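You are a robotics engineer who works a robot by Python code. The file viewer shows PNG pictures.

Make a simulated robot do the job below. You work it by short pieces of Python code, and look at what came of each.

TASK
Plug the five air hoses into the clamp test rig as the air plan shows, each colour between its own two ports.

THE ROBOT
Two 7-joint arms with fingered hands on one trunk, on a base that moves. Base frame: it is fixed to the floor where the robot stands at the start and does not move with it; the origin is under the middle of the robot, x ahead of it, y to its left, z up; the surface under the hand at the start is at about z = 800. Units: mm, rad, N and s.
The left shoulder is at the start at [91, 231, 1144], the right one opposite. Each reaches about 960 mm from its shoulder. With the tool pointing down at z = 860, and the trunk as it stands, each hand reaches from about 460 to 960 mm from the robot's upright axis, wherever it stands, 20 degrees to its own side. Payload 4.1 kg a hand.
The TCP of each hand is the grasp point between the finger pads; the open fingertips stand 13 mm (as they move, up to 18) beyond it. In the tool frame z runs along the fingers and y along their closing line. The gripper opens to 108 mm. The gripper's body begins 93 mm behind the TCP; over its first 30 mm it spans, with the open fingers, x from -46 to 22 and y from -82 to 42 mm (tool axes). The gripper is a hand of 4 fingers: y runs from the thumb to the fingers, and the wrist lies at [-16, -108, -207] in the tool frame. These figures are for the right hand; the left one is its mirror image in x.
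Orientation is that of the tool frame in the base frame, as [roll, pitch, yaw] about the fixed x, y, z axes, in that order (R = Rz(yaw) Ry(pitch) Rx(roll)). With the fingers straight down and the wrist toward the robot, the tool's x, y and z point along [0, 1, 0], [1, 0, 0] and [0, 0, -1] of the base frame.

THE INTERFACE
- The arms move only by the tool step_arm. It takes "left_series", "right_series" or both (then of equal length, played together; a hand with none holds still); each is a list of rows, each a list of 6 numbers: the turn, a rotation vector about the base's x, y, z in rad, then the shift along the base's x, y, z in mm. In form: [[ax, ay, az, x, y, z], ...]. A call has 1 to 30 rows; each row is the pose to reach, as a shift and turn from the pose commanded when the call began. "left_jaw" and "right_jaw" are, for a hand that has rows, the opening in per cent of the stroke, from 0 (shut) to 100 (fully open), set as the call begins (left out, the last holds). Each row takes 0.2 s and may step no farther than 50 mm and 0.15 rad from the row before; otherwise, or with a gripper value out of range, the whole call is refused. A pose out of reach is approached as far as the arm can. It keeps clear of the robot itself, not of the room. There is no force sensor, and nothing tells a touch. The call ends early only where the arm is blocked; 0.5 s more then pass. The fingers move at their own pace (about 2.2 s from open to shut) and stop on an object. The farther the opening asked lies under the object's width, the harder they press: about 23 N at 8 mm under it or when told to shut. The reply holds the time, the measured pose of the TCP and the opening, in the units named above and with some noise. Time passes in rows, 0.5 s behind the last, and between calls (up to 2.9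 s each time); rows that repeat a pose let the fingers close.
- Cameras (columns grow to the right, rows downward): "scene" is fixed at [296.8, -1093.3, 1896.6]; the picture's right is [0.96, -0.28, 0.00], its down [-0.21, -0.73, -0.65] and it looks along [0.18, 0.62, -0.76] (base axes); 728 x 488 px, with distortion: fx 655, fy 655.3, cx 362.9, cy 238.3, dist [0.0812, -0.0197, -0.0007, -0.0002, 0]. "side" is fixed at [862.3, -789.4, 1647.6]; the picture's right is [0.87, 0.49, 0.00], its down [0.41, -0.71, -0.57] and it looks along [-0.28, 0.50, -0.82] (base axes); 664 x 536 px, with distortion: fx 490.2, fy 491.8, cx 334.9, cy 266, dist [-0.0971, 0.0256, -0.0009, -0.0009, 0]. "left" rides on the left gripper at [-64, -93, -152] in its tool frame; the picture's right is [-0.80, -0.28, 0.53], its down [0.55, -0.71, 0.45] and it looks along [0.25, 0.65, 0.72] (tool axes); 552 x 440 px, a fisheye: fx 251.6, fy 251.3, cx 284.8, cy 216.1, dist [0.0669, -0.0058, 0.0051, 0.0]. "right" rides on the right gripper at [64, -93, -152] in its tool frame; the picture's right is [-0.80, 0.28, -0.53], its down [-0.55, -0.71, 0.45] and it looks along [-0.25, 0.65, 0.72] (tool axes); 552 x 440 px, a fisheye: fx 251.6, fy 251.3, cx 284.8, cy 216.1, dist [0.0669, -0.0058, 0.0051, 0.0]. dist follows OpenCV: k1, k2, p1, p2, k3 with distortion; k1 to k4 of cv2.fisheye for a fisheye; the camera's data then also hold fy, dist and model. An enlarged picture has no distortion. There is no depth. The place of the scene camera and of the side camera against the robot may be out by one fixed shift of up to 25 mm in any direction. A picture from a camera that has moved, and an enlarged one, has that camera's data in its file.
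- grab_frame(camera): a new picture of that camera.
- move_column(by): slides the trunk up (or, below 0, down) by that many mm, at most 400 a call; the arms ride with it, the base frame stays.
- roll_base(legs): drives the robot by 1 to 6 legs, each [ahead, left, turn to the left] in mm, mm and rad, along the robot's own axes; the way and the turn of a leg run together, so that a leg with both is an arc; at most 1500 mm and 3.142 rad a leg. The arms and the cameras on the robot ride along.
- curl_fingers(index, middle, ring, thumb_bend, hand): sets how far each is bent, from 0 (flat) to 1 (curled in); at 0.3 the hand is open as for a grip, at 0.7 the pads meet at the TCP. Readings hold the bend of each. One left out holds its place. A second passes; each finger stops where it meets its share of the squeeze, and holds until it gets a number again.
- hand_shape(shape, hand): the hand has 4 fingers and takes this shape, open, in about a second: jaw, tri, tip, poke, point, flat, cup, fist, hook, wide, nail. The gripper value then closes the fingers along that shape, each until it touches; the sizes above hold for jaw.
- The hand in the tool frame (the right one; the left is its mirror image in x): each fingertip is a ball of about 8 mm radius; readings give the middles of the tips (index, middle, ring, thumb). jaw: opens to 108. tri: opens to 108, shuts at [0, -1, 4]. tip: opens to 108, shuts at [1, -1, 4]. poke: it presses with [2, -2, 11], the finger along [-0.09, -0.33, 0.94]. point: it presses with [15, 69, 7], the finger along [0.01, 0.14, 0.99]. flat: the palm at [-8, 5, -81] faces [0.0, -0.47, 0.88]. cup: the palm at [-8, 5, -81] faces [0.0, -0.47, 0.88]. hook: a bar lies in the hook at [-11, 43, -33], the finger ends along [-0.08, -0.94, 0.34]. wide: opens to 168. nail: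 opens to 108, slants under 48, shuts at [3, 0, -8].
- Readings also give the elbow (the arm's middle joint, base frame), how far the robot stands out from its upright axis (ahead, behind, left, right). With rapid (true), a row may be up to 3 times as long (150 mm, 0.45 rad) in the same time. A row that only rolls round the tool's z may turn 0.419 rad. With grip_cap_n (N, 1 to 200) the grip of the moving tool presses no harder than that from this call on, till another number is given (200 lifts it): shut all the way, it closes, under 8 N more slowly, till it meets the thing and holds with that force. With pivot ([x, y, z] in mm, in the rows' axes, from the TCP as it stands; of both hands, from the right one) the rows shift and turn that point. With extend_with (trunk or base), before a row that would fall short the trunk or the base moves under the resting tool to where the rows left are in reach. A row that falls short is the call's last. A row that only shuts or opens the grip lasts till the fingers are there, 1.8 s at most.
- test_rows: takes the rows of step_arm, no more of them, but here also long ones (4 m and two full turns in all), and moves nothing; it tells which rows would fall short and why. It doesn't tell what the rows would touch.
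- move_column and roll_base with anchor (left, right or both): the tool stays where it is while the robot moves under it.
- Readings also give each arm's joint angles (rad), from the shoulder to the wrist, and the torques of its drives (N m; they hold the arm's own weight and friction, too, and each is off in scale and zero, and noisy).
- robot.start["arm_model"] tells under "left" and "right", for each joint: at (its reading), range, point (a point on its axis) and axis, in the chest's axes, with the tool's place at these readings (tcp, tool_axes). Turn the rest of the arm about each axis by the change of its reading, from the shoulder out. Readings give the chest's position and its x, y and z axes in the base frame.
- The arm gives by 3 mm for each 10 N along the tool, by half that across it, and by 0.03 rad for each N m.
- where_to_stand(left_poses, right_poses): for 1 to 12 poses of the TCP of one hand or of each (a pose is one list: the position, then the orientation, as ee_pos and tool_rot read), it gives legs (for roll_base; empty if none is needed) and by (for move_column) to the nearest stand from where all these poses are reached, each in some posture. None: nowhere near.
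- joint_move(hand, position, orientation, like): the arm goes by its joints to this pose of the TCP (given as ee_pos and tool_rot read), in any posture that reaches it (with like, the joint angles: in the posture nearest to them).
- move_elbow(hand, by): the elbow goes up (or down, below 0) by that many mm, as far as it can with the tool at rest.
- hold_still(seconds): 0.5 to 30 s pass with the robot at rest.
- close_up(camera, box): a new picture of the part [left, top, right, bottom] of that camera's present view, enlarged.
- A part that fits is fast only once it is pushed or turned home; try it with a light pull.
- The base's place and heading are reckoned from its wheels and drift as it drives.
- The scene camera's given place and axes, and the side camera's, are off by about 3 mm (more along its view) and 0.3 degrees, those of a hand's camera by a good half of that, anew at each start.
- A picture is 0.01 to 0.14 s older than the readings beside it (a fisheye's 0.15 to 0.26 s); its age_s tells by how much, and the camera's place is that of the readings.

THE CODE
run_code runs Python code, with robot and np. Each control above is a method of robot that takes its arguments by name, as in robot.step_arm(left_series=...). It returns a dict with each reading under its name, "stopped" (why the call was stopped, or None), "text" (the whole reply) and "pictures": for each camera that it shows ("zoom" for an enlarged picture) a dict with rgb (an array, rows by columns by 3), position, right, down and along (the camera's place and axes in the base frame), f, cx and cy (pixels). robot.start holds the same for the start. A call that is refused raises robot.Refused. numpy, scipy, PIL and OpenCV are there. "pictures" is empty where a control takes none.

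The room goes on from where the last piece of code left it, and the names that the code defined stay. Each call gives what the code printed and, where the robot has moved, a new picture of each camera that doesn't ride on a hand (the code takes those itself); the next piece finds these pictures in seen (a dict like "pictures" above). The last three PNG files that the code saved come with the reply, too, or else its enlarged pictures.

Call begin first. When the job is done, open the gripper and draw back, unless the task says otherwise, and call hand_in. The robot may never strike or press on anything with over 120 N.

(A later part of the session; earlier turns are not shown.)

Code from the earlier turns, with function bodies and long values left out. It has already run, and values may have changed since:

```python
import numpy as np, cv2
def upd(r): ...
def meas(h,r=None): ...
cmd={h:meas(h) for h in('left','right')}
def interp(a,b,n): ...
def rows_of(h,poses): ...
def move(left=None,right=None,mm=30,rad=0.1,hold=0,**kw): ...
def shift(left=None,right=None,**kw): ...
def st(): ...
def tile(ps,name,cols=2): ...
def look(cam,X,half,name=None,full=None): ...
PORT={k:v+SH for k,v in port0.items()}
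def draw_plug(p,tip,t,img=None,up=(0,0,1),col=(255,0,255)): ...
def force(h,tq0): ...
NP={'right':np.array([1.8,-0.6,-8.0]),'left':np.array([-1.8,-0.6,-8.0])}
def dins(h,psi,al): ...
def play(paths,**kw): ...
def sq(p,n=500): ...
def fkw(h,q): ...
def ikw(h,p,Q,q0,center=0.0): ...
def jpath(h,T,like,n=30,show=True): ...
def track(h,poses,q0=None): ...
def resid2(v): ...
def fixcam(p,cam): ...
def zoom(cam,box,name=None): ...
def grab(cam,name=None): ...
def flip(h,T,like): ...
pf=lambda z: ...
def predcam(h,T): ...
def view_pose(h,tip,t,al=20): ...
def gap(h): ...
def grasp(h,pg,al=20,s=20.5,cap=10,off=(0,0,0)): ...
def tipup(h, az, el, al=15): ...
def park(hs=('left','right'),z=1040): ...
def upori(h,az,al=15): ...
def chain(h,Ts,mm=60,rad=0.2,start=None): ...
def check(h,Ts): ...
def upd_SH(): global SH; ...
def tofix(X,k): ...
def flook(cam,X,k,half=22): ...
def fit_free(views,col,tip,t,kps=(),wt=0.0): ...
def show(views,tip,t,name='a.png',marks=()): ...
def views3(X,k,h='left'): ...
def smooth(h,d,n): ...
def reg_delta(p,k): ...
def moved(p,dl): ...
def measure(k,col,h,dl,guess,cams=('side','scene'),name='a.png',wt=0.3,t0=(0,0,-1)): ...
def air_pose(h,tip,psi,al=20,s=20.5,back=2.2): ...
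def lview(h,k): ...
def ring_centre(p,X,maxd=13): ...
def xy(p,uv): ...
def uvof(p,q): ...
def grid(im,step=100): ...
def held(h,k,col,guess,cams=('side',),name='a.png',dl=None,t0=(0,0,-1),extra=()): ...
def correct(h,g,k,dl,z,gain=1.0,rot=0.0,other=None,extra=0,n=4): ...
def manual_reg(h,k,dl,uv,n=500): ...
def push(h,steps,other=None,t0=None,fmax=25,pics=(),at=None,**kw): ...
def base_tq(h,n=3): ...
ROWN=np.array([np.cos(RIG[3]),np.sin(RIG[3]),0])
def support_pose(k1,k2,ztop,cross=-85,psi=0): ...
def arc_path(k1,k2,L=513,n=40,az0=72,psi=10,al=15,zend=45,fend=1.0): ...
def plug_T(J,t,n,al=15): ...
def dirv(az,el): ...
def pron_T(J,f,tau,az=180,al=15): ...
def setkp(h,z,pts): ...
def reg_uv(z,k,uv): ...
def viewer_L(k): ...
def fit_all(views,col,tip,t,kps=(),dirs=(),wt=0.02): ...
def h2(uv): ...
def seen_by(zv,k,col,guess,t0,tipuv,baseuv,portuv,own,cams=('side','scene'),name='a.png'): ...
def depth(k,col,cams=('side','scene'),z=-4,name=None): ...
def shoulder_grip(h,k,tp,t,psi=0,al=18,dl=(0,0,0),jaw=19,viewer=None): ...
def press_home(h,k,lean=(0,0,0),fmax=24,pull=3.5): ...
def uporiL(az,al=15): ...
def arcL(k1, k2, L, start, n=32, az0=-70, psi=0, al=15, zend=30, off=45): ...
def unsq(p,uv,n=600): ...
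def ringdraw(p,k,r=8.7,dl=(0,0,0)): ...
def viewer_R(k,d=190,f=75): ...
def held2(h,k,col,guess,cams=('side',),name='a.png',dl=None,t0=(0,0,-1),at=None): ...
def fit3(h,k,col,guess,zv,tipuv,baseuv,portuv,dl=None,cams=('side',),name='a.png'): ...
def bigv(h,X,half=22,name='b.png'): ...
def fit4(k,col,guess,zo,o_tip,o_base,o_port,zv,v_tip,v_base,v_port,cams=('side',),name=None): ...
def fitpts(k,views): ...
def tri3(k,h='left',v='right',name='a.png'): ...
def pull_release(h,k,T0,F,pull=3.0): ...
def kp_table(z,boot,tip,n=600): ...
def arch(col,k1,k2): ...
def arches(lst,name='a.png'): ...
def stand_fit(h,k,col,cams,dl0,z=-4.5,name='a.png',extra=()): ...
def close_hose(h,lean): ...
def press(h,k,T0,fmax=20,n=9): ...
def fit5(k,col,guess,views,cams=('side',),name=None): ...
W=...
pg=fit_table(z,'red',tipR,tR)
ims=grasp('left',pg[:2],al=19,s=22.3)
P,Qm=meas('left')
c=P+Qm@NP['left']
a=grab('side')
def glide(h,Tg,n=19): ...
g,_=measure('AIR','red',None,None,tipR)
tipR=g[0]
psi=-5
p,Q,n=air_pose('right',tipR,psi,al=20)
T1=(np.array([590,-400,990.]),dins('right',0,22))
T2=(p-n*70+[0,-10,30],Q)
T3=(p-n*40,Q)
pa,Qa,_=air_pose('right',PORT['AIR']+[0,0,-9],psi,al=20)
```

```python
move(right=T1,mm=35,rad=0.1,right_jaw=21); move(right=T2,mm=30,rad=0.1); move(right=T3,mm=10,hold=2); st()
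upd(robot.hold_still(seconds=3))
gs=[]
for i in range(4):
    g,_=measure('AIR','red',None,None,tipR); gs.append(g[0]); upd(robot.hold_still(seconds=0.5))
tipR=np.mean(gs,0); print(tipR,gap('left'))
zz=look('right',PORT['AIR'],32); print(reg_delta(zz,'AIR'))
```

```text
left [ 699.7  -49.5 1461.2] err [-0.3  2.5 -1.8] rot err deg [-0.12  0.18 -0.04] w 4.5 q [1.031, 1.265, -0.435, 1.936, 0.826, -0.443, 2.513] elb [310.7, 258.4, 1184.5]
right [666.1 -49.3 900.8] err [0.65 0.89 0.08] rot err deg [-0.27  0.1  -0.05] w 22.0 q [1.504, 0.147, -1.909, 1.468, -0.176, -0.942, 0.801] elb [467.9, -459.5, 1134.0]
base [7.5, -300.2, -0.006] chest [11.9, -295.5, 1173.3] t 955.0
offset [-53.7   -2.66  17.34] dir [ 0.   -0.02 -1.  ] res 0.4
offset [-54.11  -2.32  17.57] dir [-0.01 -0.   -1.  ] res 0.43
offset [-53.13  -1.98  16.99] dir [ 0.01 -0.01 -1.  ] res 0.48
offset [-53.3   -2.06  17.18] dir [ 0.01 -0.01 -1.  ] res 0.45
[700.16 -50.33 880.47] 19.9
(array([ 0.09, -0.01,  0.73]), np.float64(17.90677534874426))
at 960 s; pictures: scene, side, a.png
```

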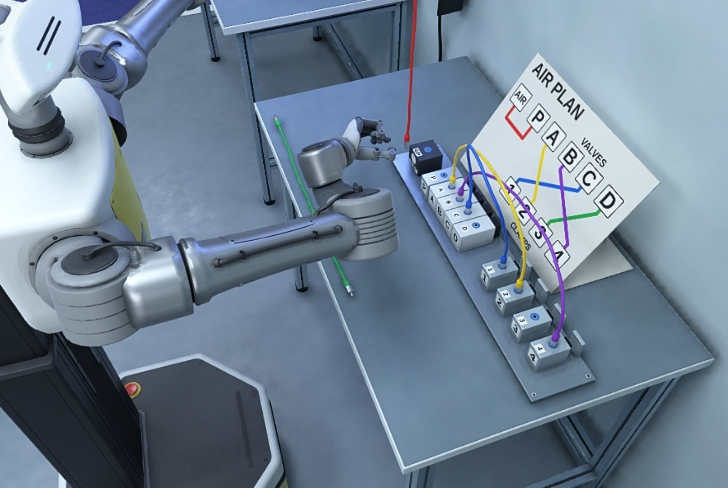

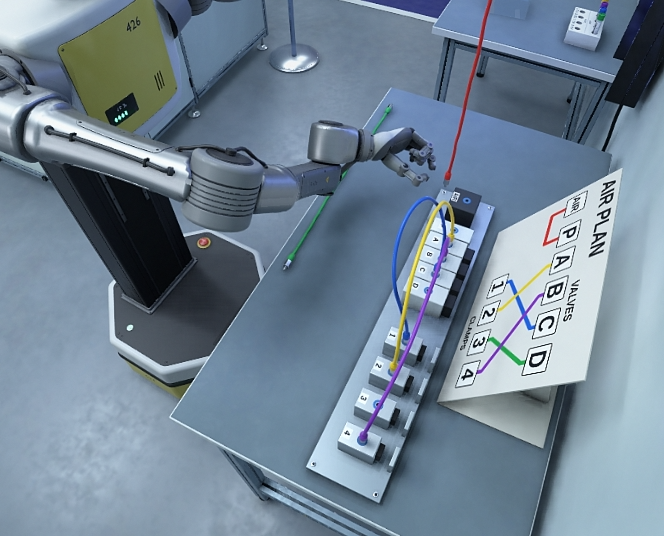

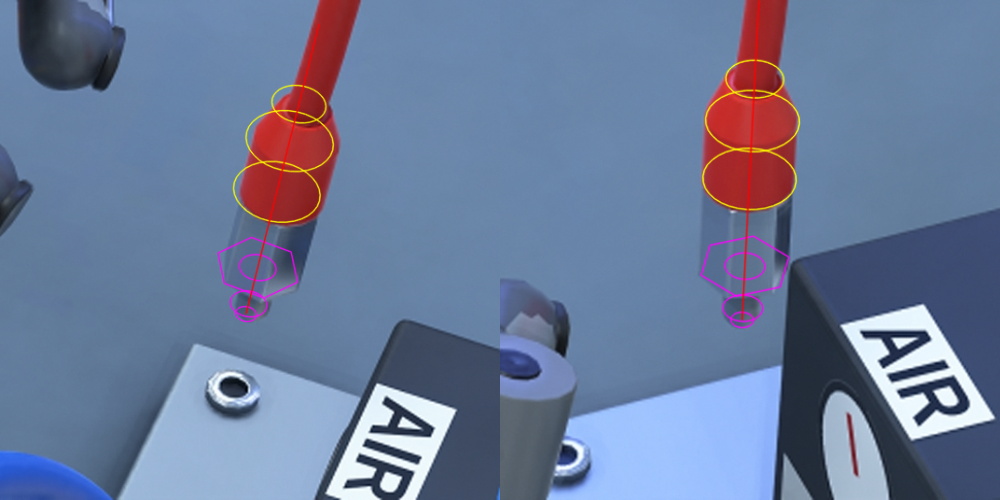

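```python
def air_grab(k,col,tip,psi,dl,back=3.0):
    p,Q,n=air_pose('right',tip-dl,psi,al=20,s=21,back=back+0.5)
    move(right=(p-n*20,Q),mm=8); move(right=(p,Q),mm=4,hold=2); es=[]
    for i in range(3):
        g,_=measure(k,col,None,None,tip,name='c.png')
        P,Qm=meas('right'); c=P+dl+Qm@NP['right']; es.append((g[0]-c)@n-back); print('pinch',c,'plug',g[0]+[0,0,21],'e',round(es[-1],2)); upd(robot.hold_still(seconds=0.5))
    e=np.mean(es)
    if 1.0<abs(e)<5: shift(right=n*e,hold=1)
    shift(right=[0,0,0],right_jaw=0,grip_cap_n=5,hold=5); print(gap('right'),gap('left'))
    shift(right=[0,0,0],grip_cap_n=11,hold=2); print(gap('right'),gap('left'))
    z=bigv('right',tip+[0,0,15],32); tile([sq(flook('side',tip+[0,0,20],k,30)),sq(flook('scene',tip+[0,0,20],k,30))],'c.png',2)
    return z,g,n
dlR=np.array([0,0,0.3])
zR,g,n=air_grab('AIR','red',tipR,psi,dlR)
```

```text
offset [-53.01   0.44  15.38] dir [ 0. -0. -1.] res 0.2
pinch [696.26 -50.45 900.66] plug [700.71 -47.64 899.58] e 1.41
offset [-52.21   1.26  15.01] dir [ 0.02  0.01 -1.  ] res 0.17
pinch [696.26 -50.45 900.66] plug [701.52 -46.82 899.21] e 2.19
offset [-52.36   1.28  15.06] dir [ 0.02  0.01 -1.  ] res 0.19
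pinch [696.26 -50.45 900.66] plug [701.36 -46.8  899.26] e 2.04
24.7 19.9
22.4 19.9
at 969 s; pictures: scene, side, b.png, c.png
```

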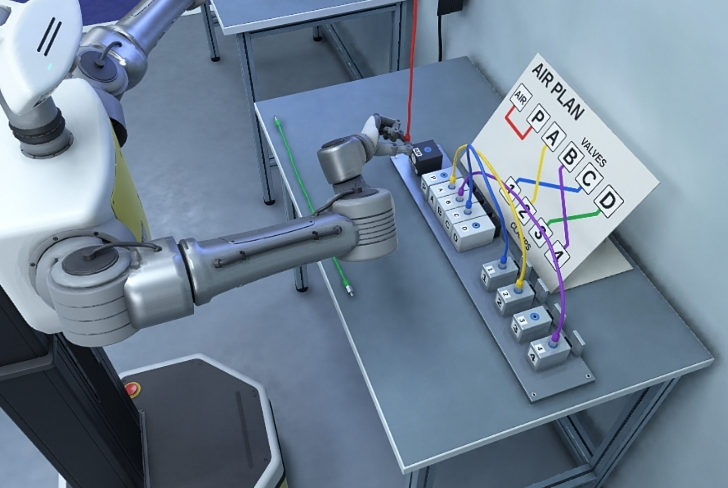

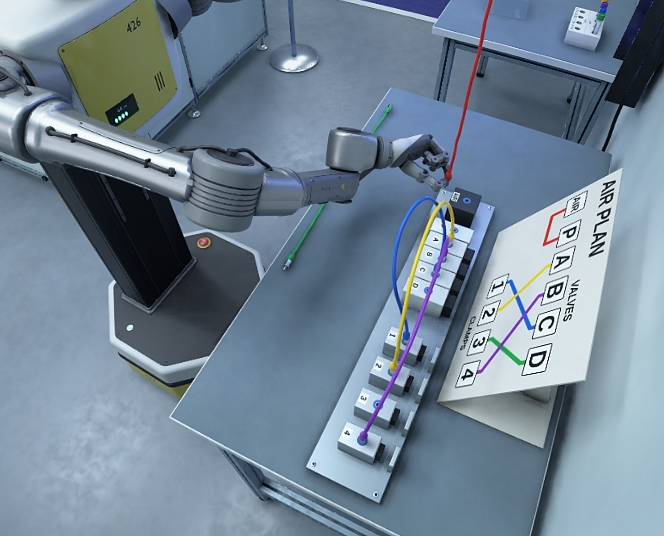

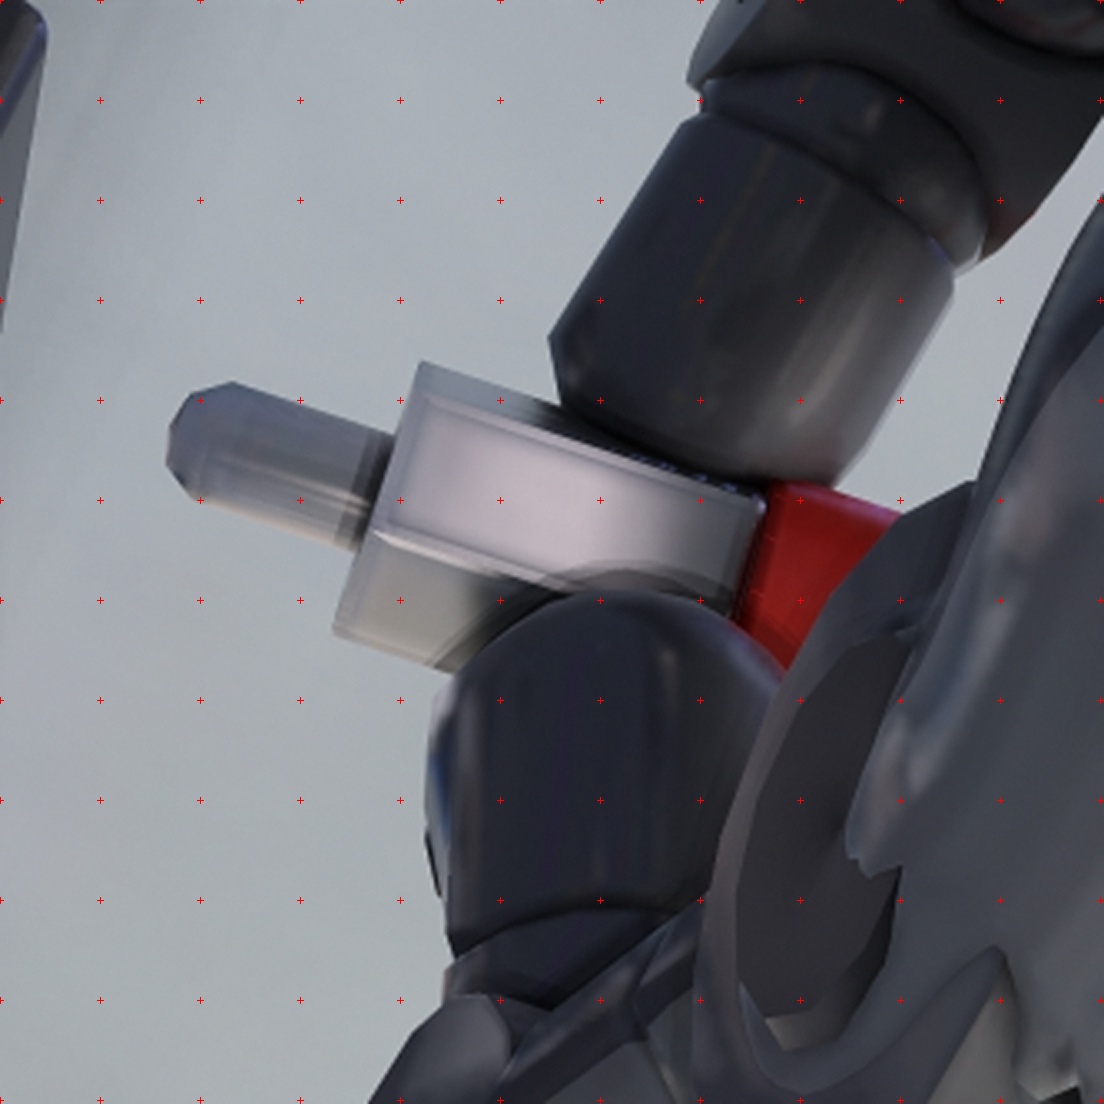

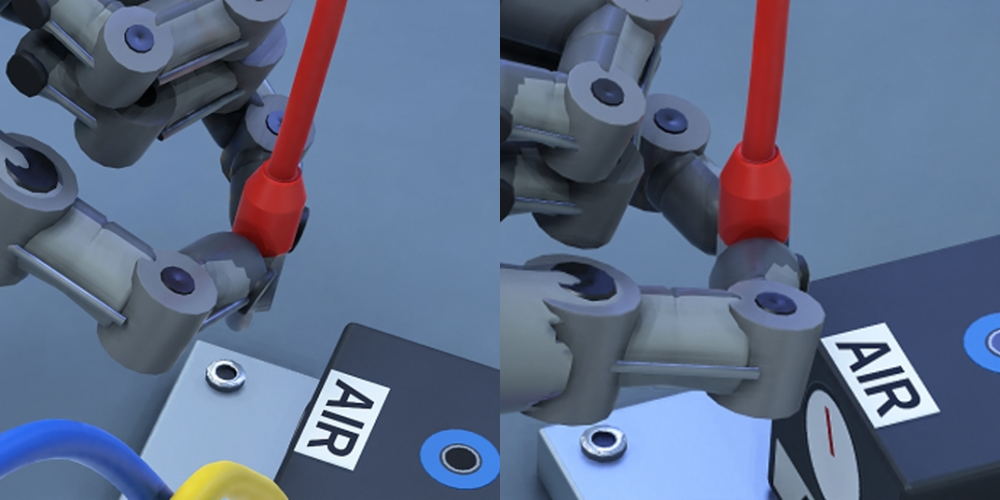

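```python
setkp('right',zR,[((177,437),0.3),((377,496),10),((724,617),26)])
g,dl=held2('right','AIR','red',g[0],cams=('side','scene'),dl=dlR,name=None,at=tipR+[0,0,15])
d=PORT['AIR']+[0,0,16]-g[0]; print(d)
shift(left=[0,0,-2],right=[0,0,0])
shift(left=[d[0]-10,d[1],d[2]-1],right=d,mm=8,hold=2); print(gap('right'),gap('left'))
g,dl=held2('right','AIR','red',PORT['AIR']+[0,0,16],cams=('side','scene'),name='b.png')
e=correct('right',g,'AIR',dl,11,rot=0.85,other='left')
g,dl=held2('right','AIR','red',e,cams=('side','scene')); print(gap('right'),gap('left'))
```

```text
offset [-51.85  -3.2   15.  ] tilt [ 0.76 -5.18] res 0.23
[51.85  3.2   1.  ]
22.4 19.9
reg [-0.8   1.49  0.09] 17.4 offset [-0.16  1.35 17.25] tilt [-0.65 -4.06] res 0.24
reg [-0.44  1.1   1.57] 17.4 offset [ 0.31 -0.77 11.4 ] tilt [ 1.04 -0.53] res 0.25
22.4 19.9
at 975 s; pictures: scene, side, b.png, a.png
```

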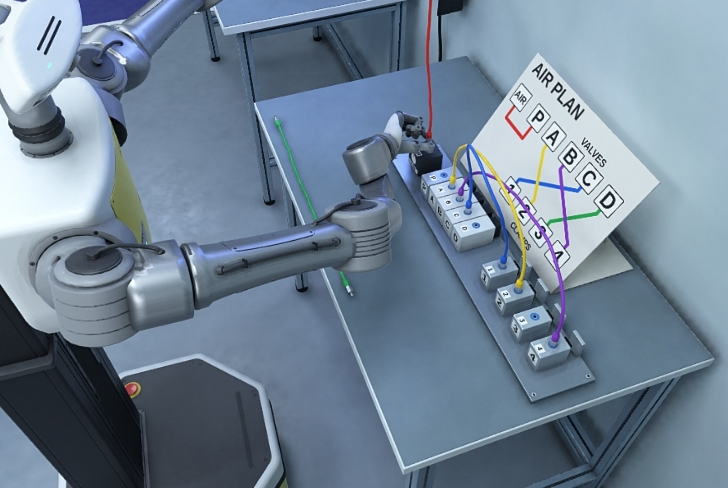

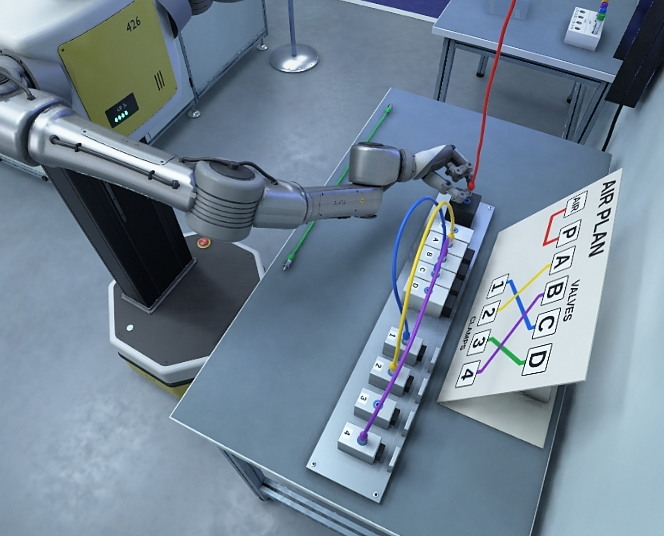

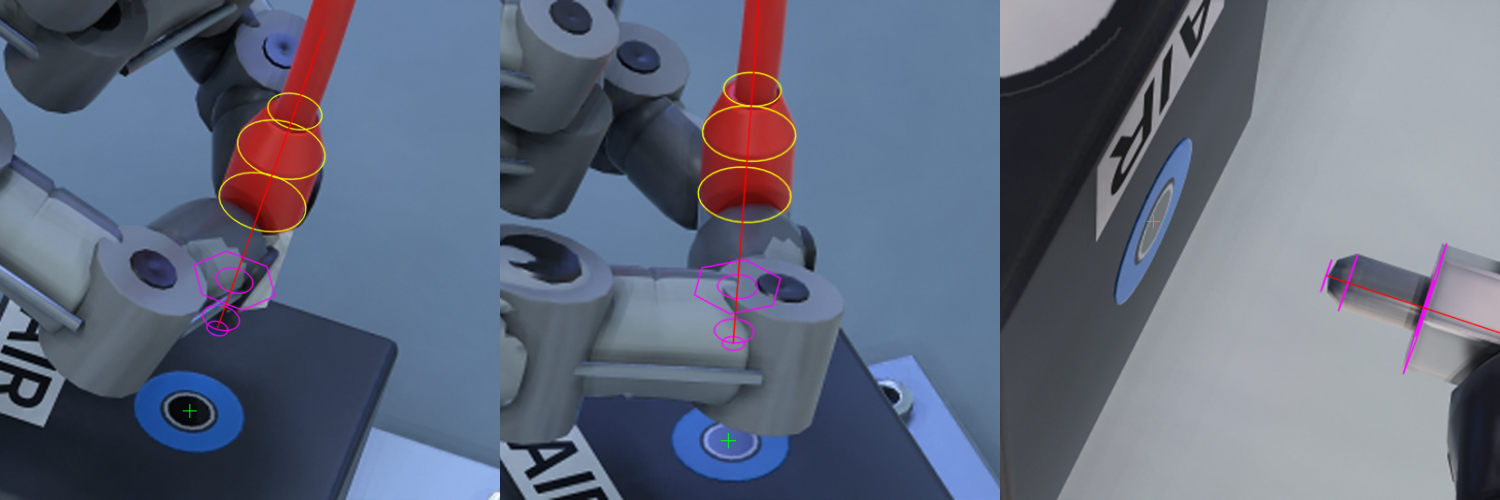

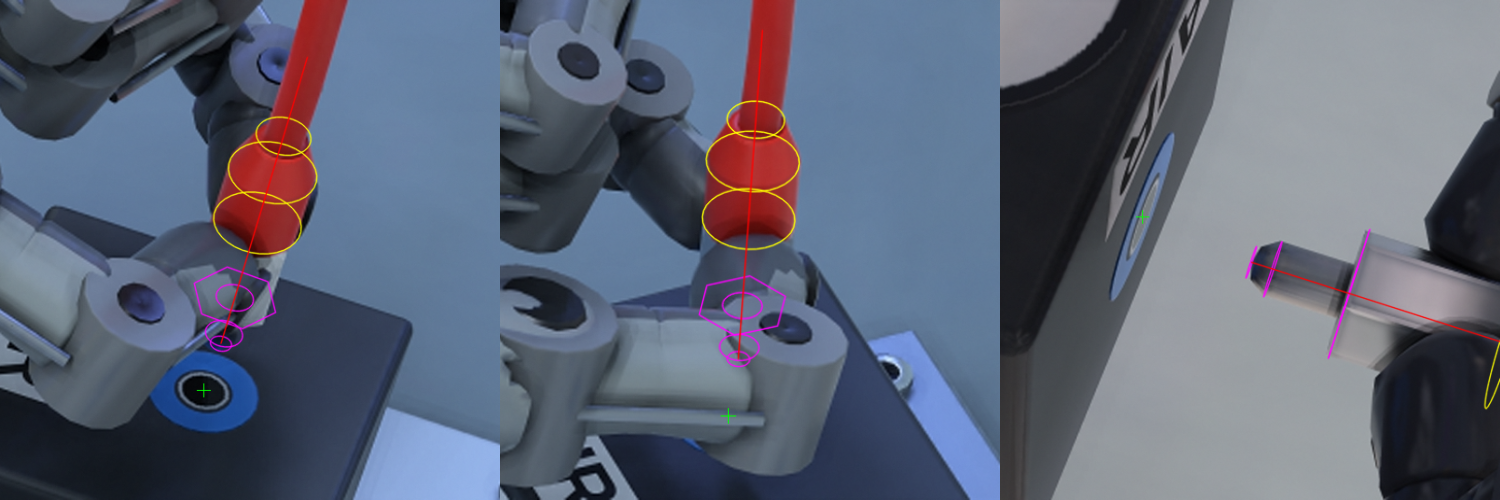

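```python
e=correct('right',g,'AIR',dl,3.5,rot=0.6,other='left',extra=1)
T0=base_tq('right',3)
ims=push('right',[2.5,2,2,2,1.5,1.5,1.5],other='left',t0=T0,fmax=7.0,pics=(0,2,3,4,5,6),at=PORT['AIR']+[0,0,8])
tile(ims,'a.png',3)
tp,t,V=depth('AIR','red'); show(V,tp,t,'b.png'); print(gap('left'),gap('right'))
```

```text
2.5 F [ 2.6  2.6 -1.1] lag [-0.2  0.6  0.1] tips [2.9, 9.9, -7.6] [2.9, -12.5, -8.7]
4.5 F [1.5 1.7 0.5] lag [1.  0.3 0.5] tips [2.9, 9.3, -7.5] [1.8, -10.9, -8.2]
6.5 F [2.  1.3 2.8] lag [-0.1 -0.1  1.8] tips [2.9, 9.3, -7.5] [1.8, -10.9, -8.2]
8.5 F [0.3 0.3 3.5] lag [-0.   0.7  3.5] tips [2.9, 9.3, -7.5] [1.8, -10.9, -8.2]
10.0 F [0.9 0.6 5. ] lag [0.1 0.9 4.6] tips [2.9, 9.3, -7.5] [1.8, -10.9, -8.2]
11.5 F [1.  1.4 6.2] lag [ 0.6 -0.3  2.7] tips [2.9, 9.3, -7.5] [1.8, -10.9, -8.2]
13.0 F [0.7 0.4 6.5] lag [ 0.1 -0.3  3.1] tips [2.9, 9.3, -7.5] [1.8, -10.9, -8.2]
tip z -4.0 tilt [-5.7  0.7] res 0.17
19.9 20.200000000000003
at 985 s; pictures: scene, side, a.png, b.png
```

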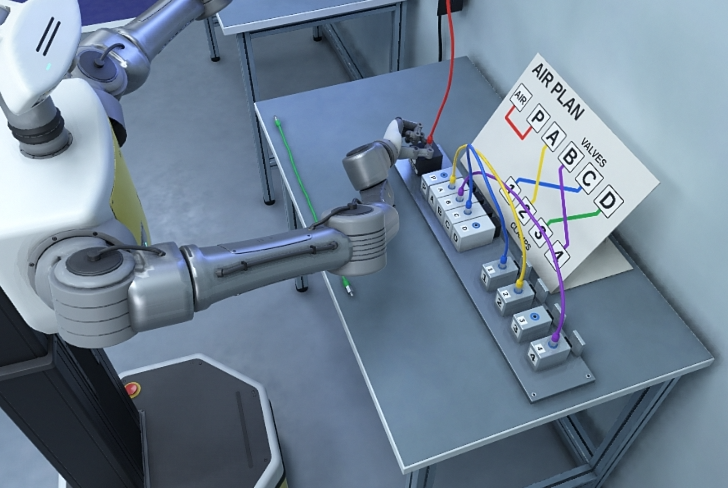

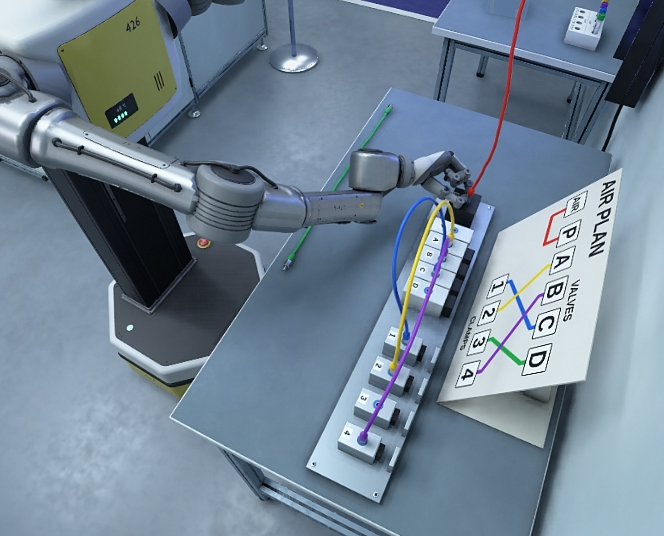

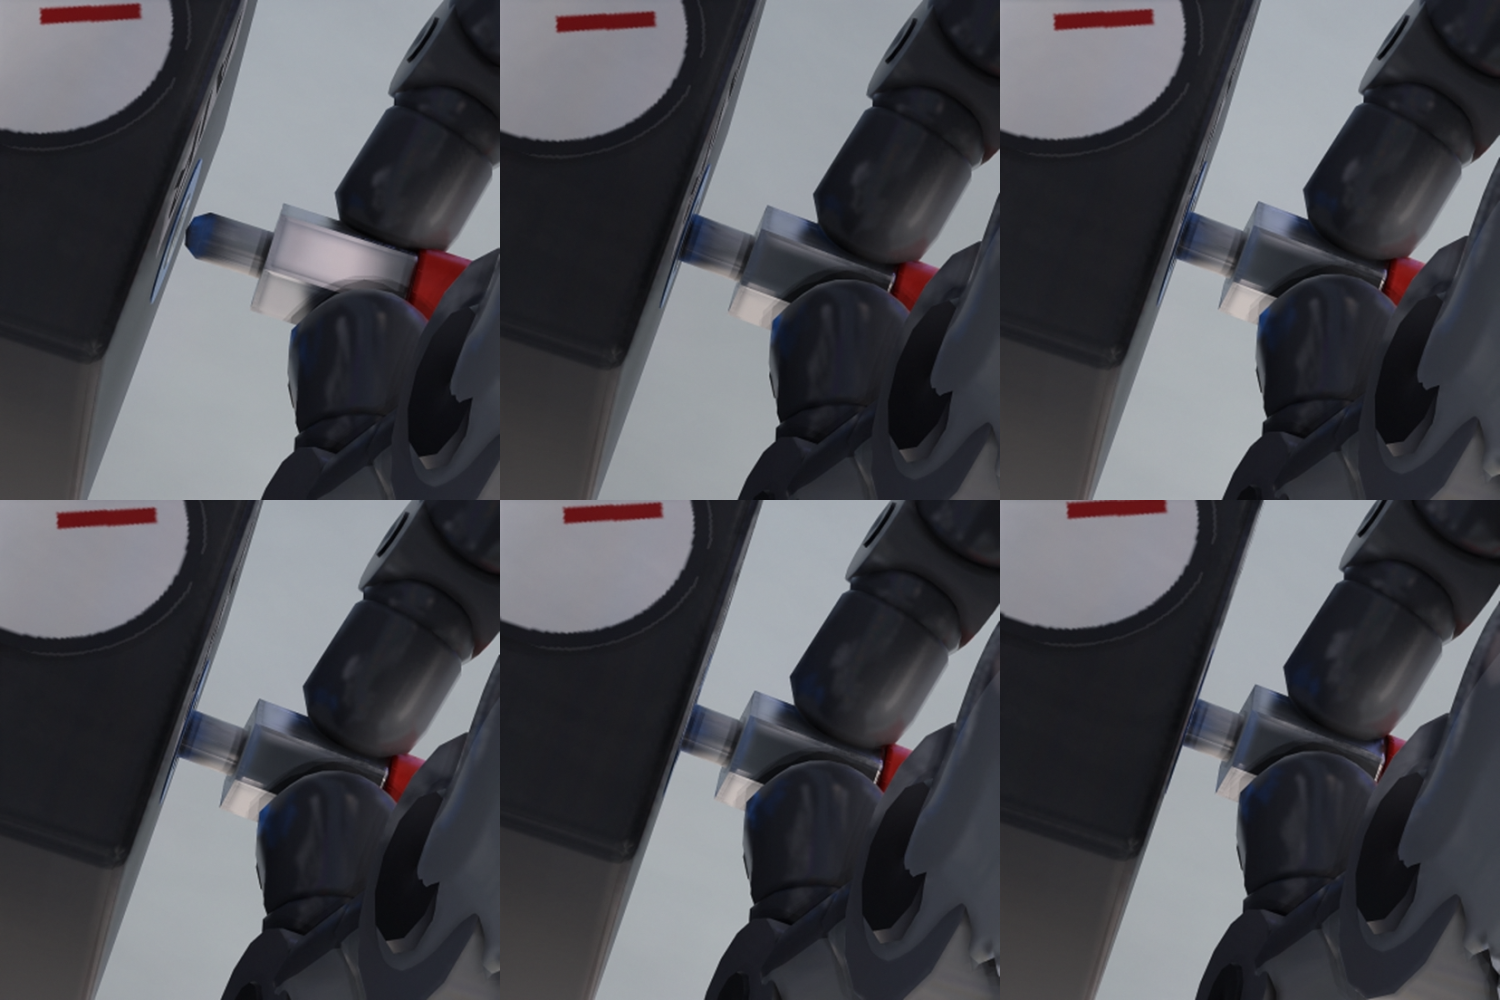

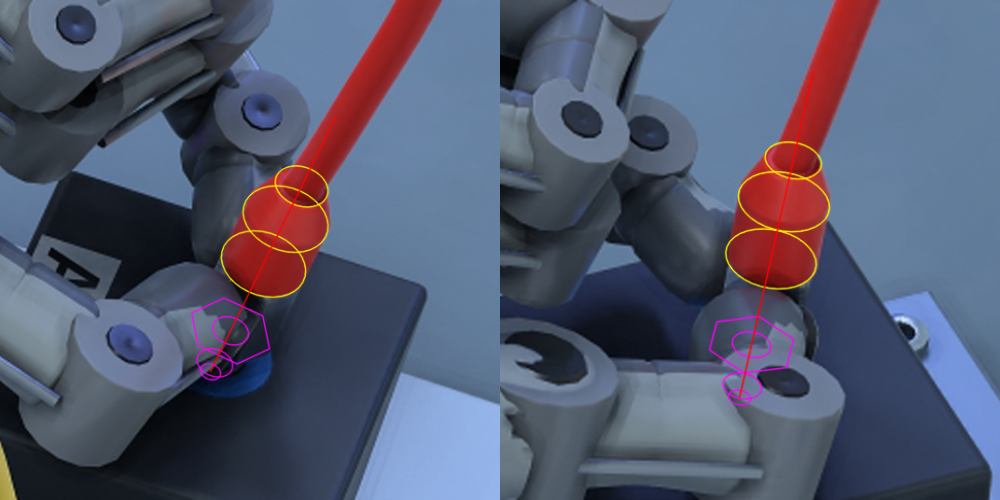

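```python
shift(right=[-2.0,0,-0.5],left=[0,0,2.0]); print(force('right',T0))
push('right',[1.5,1.2],t0=T0,fmax=8.5)
tp,t,V=depth('AIR','red'); ims=[sq(look('right',PORT['AIR']+[0,0,10],38))]
shift(right=[0,0,3.2]); print(force('right',T0))
shift(right=[0,0,0],right_jaw=18,hold=3); print(gap('right'),gap('left'))
ims.append(sq(look('right',PORT['AIR']+[0,0,12],38)))
tp,t,V=depth('AIR','red',z=-4.5); ims+=[sq(draw_plug(v,tp,t)) for v in V]
tile(ims,'b.png',4)
top=tp-t*44
p,Q,n=air_pose('right',top-np.array([0,0.5,0.8]),psi,al=18,s=5.8,back=-2.3)
move(right=(cmd['right'][0]+[0,0,p[2]-cmd['right'][0][2]],cmd['right'][1]),mm=8); move(right=(p,Q),mm=3,rad=0.04,hold=1)
tpo,c,dl=stand_fit('right','AIR','red',('side','scene'),dlR); st()
```

```text
[2.68 1.86 5.36]
1.5 F [ 1.3 -0.2  6.4] lag [0.5 0.9 2.5] tips [2.9, 9.3, -7.5] [1.8, -12.4, -8.6]
2.7 F [2.8 0.5 6. ] lag [0.9 0.8 3.6] tips [2.9, 9.3, -7.5] [1.8, -12.4, -8.6]
tip z -5.6 tilt [-2.1 -1.4] res 0.45
[ 0.65 -1.57  2.61]
33.9 19.9
tip z -4.3 tilt [-0.   1.3] res 0.16
reg (array([-0.67,  1.18,  0.1 ]), np.float64(17.225159782720162))
tip z -5.0 top [-0. -0. 39.] pinch [ 1.   0.3 46.1] res 2.45
left [ 741.6  -50.7 1434.6] err [-0.25 -1.9  -0.25] rot err deg [-0.12  0.18 -0.04] w 4.5 q [1.037, 1.187, -0.476, 1.834, 0.831, -0.389, 2.424] elb [329.3, 241.6, 1173.4]
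right [764.  -48.6 908.1] err [-0.21  0.49  0.93] rot err deg [-0.33  0.04 -0.05] w 19.8 q [1.478, 0.106, -1.881, 1.103, -0.265, -0.644, 0.853] elb [465.6, -449.1, 1119.0]
base [7.5, -300.2, -0.006] chest [12.7, -294.7, 1174.1] t 992.5
at 993 s; pictures: scene, side, b.png, a.png
```

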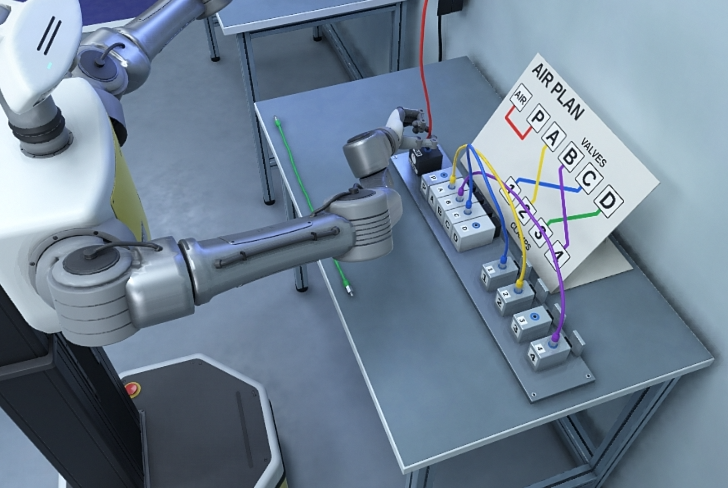

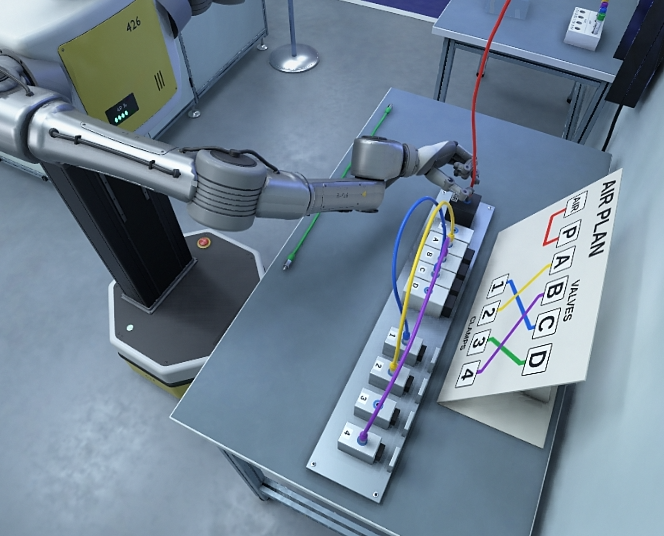

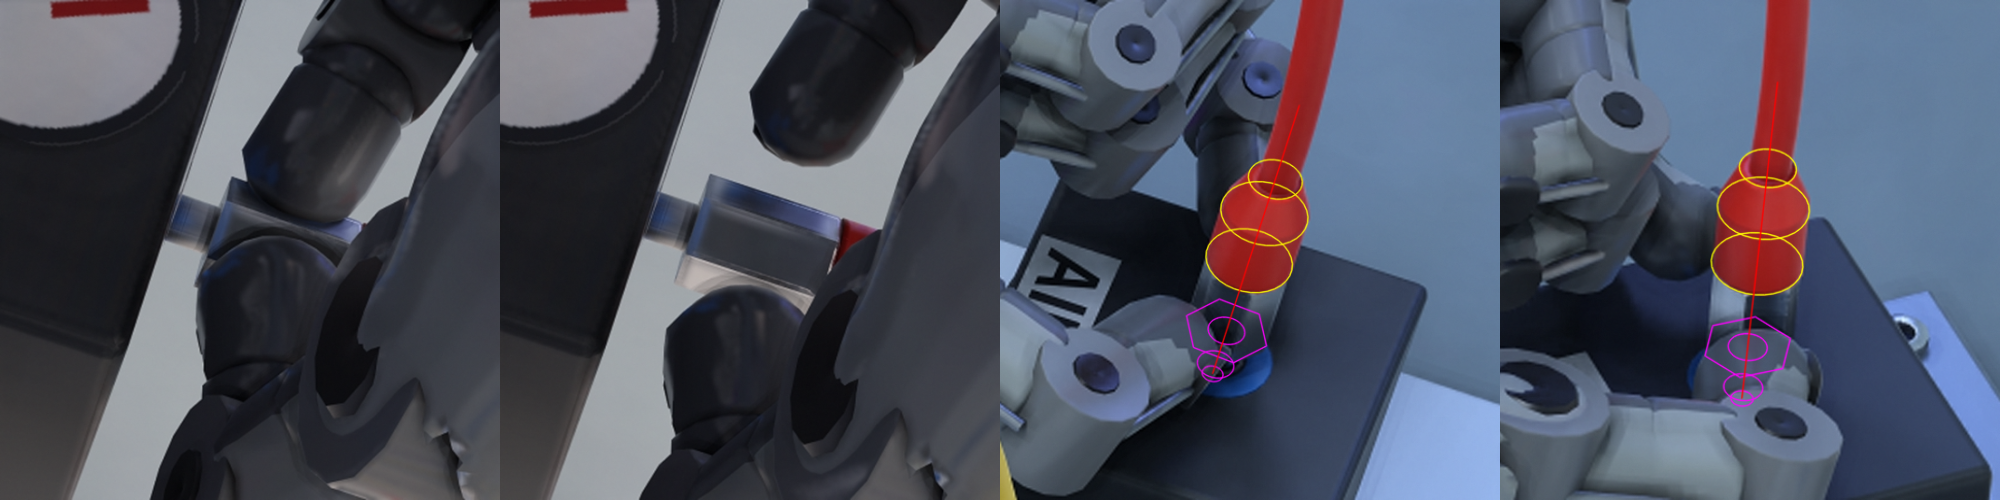

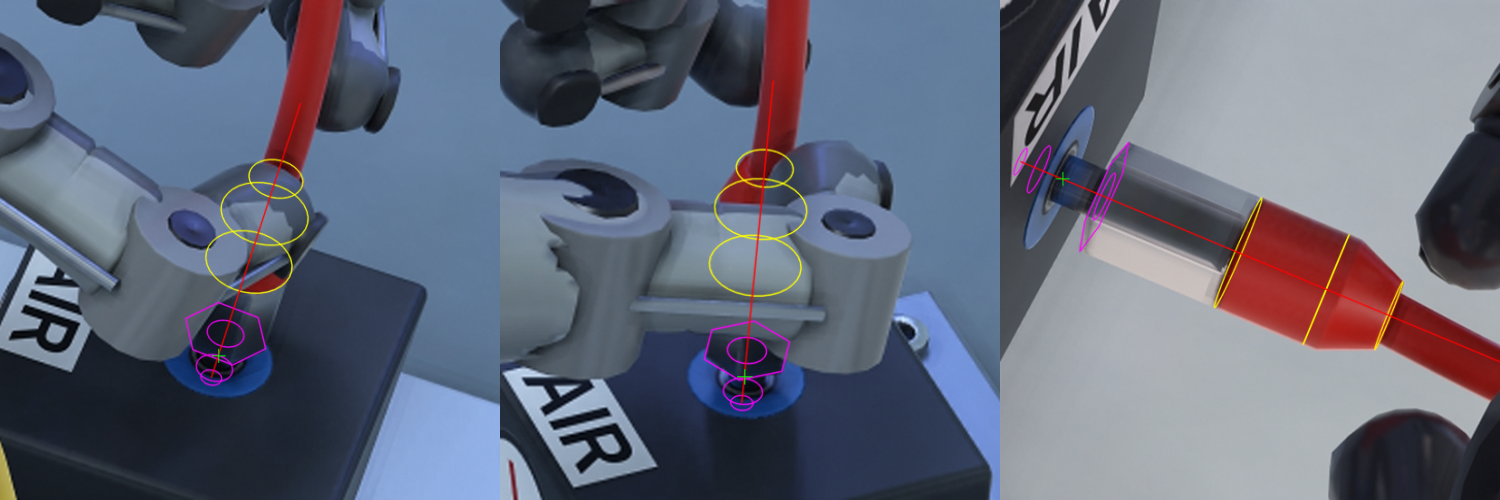

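```python
shift(right=[0.3,0,-0.8],left=[0,0,-1.5],hold=1)
T0=close_hose('right',(0,0,0))
ims,F=press('right','AIR',T0); tile(ims+[sq(look('left',meas('left')[0],36),400)],'a.png',5); print(gap('left'))
```

```text
closed 18.1 [-1.4 -0.7  1.2]
0 [0.1 0.9 2.6] 17.6
1 [-2.2 -2.   8.4] 17.6
2 [-0.2 -0.9 10.2] 17.6
3 [-0.7 -0.7 12.7] 17.6
4 [4.4 3.4 8.6] 17.6
5 [ 1.3  1.9 13.2] 17.6
6 [ 4.2  3.1 15.9] 17.6
7 [ 2.6  2.5 21.1] 17.6
19.9
at 1006 s; pictures: scene, side, a.png
```

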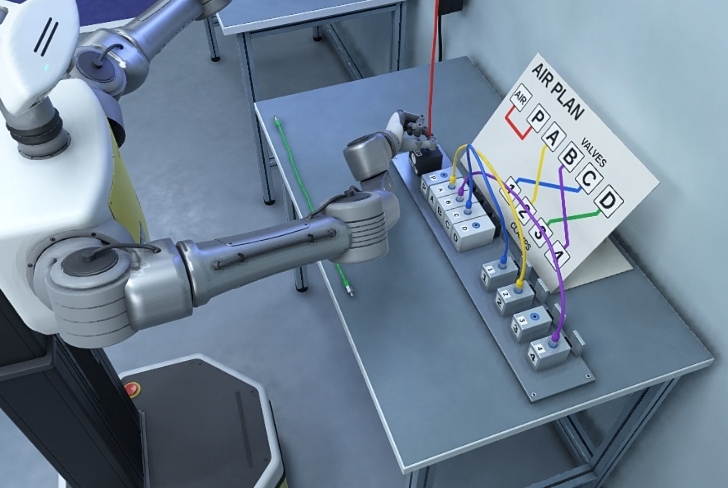

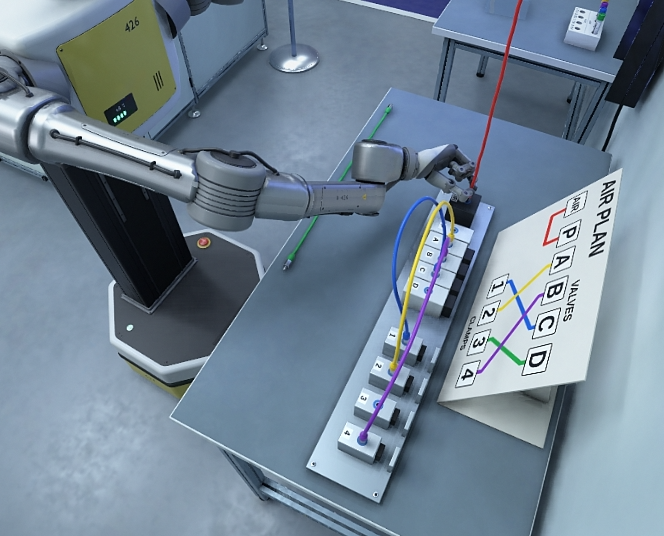

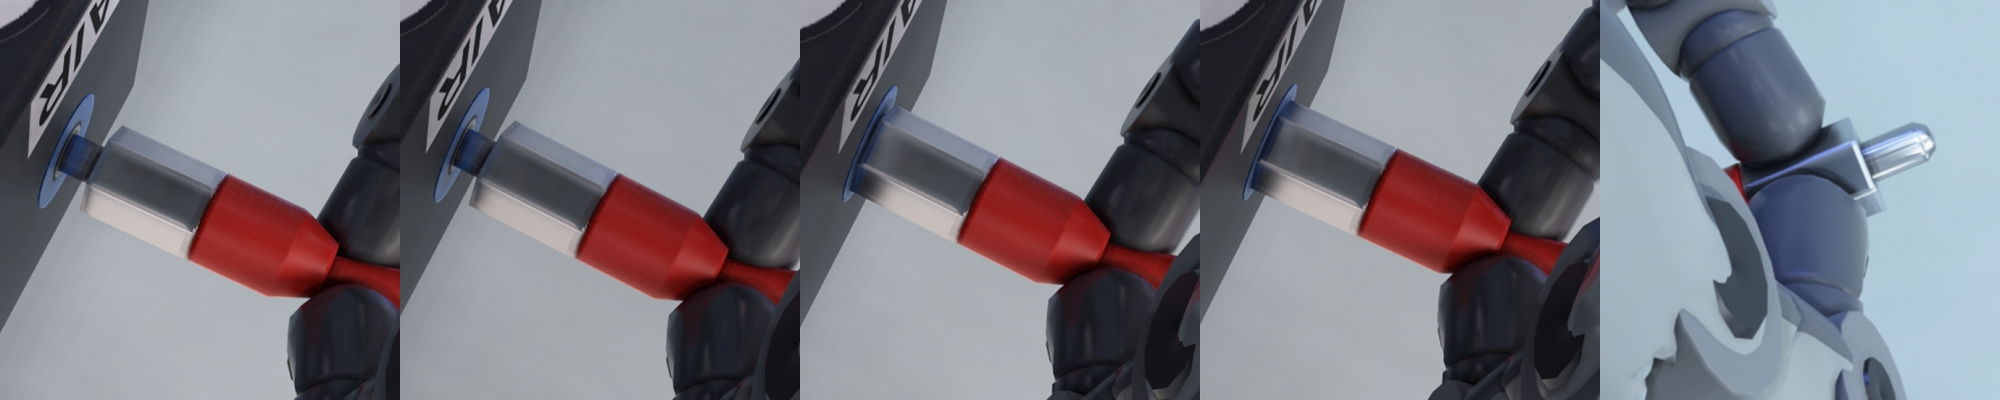

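```python
shift(left=[0,0,-2])
ims=pull_release('right','AIR',T0,force('right',T0))
shift(right=-n*55,mm=8); shift(right=[0,0,-20],mm=8,hold=1)
ims.append(sq(look('right',PORT['AIR']+[0,0,5],22),400)); tile(ims,'a.png',3)
tp,t,V=depth('AIR','red',z=-9)
shift(right=-n*40+np.array([0,0,50]),mm=15)
move(right=(np.array([600,-350,970.]),dins('right',5,18)),mm=35); move(right=(np.array([630,-540,960.]),dins('right',5,18)),mm=35)
AP=arcL('AIR','P',510,None,off=85,psi=7,al=17)
# start over the plug, come out to the near side only as the hand comes down
AP=[(p+ROWN*60*max(0,1-i/12),Q) for i,(p,Q) in enumerate(AP)]
print(AP[0][0],cmd['left'][0],[AP[i][0].round(0) for i in(8,16,20,24,28,31)])
print(robot.test_rows(left_series=rows_of('left',AP[::2]+[AP[-1]]))['text'][:200]); print(gap('left'))
```

```text
pull [6.4, 4.0, 2.0, 1.7, 0.0, -1.0, -5.2]
again [ 4.7  4.7 12.7]
tip z -9.4 tilt [2.7 1.1] res 0.16
[ 732.28  -75.61 1427.29] [ 741.85  -48.8  1431.35] [array([ 703., -229., 1339.]), array([ 687., -294., 1173.]), array([ 687., -283., 1082.]), array([ 685., -247., 1001.]), array([ 682., -192.,  938.]), array([ 679., -144.,  904.])]
every row is in reach
left fingertips at the last pose, as now bent (base frame): [[670.0, -153.0, 903.0], [623.0, -139.0, 930.0], [622.0, -136.0, 950.0], [670.0, -134.0, 905.0]]
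19.0
at 1027 s; pictures: scene, side, a.png
```

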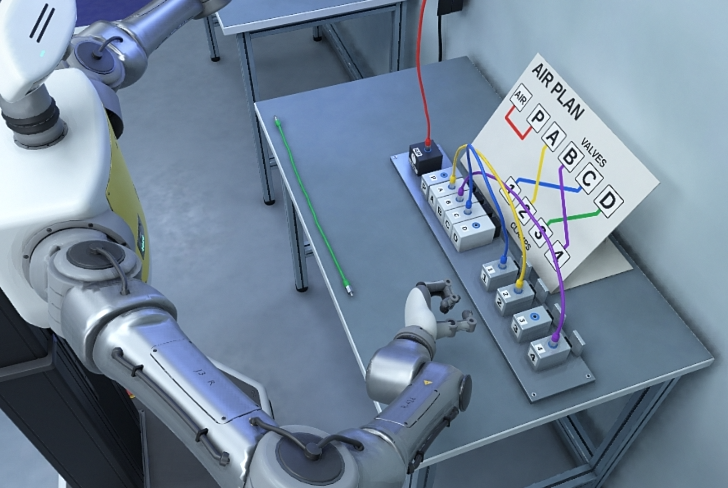

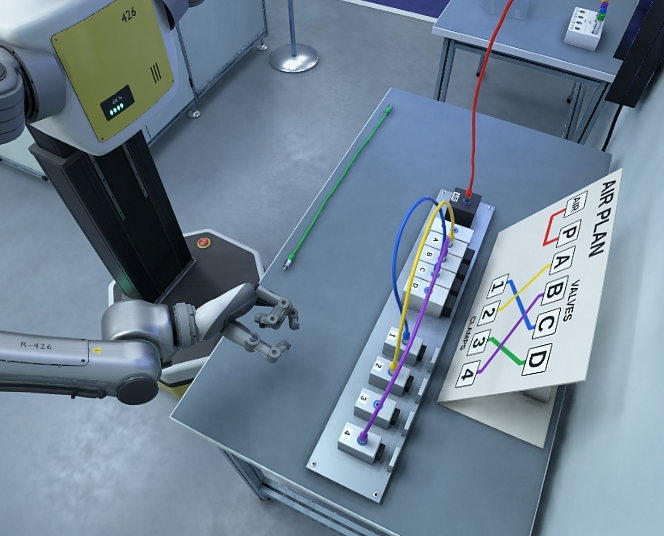

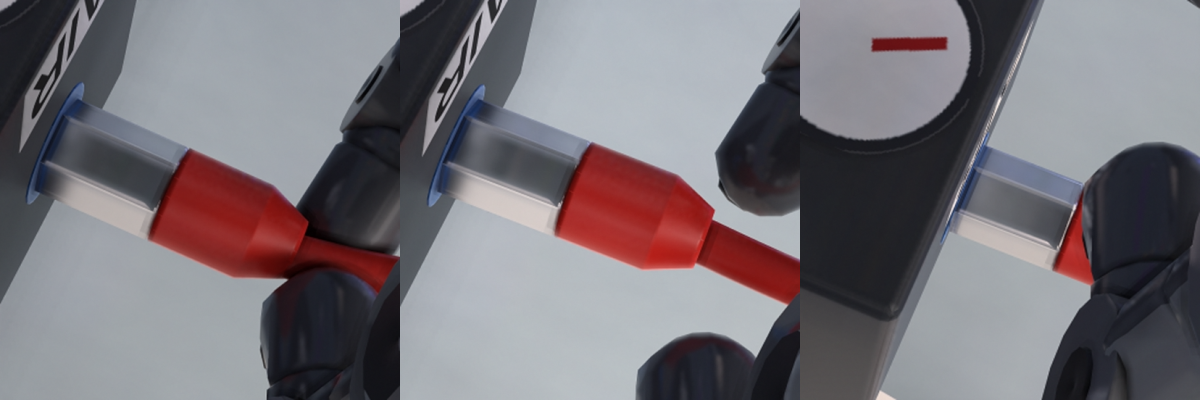

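```python
ims=[sq(look('left',meas('left')[0],40),400)]
move(left=AP[0],mm=8,rad=0.05,grip_cap_n=12); print(gap('left'))
play({'left':chain('left',AP[1:16],mm=25,rad=0.1)}); print(gap('left')); ims.append(sq(look('left',meas('left')[0],40),400)); ims.append(sq(grab('side'),400))
if gap('left')>18:
    play({'left':chain('left',AP[16:],mm=25,rad=0.1)}); print(gap('left'))
st(); P=meas('left')[0]
zL=bigv('left',P+[0,0,-8],32)
ims+=[sq(flook('side',P,'P',28),400),sq(flook('scene',P,'P',28),400)]; tile(ims,'a.png',3)
```

```text
19.8
19.8
19.0
left [ 677.9 -146.3  903.5] err [-0.84 -2.07 -0.92] rot err deg [-0.24 -0.27 -0.  ] w 3.7 q [1.403, 1.056, -2.121, 1.77, -1.23, -0.693, 1.464] elb [391.4, 186.9, 1219.2]
right [ 630.8 -538.5  960.3] err [0.8 1.5 0.3] rot err deg [-0.3   0.22 -0.02] w 20.6 q [1.271, 1.424, -1.756, 1.894, -1.923, -0.356, 2.025] elb [278.2, -872.7, 1248.4]
base [7.5, -300.2, -0.006] chest [11.5, -298.7, 1193.4] t 1045.0
at 1045 s; pictures: scene, side, b.png, a.png
```

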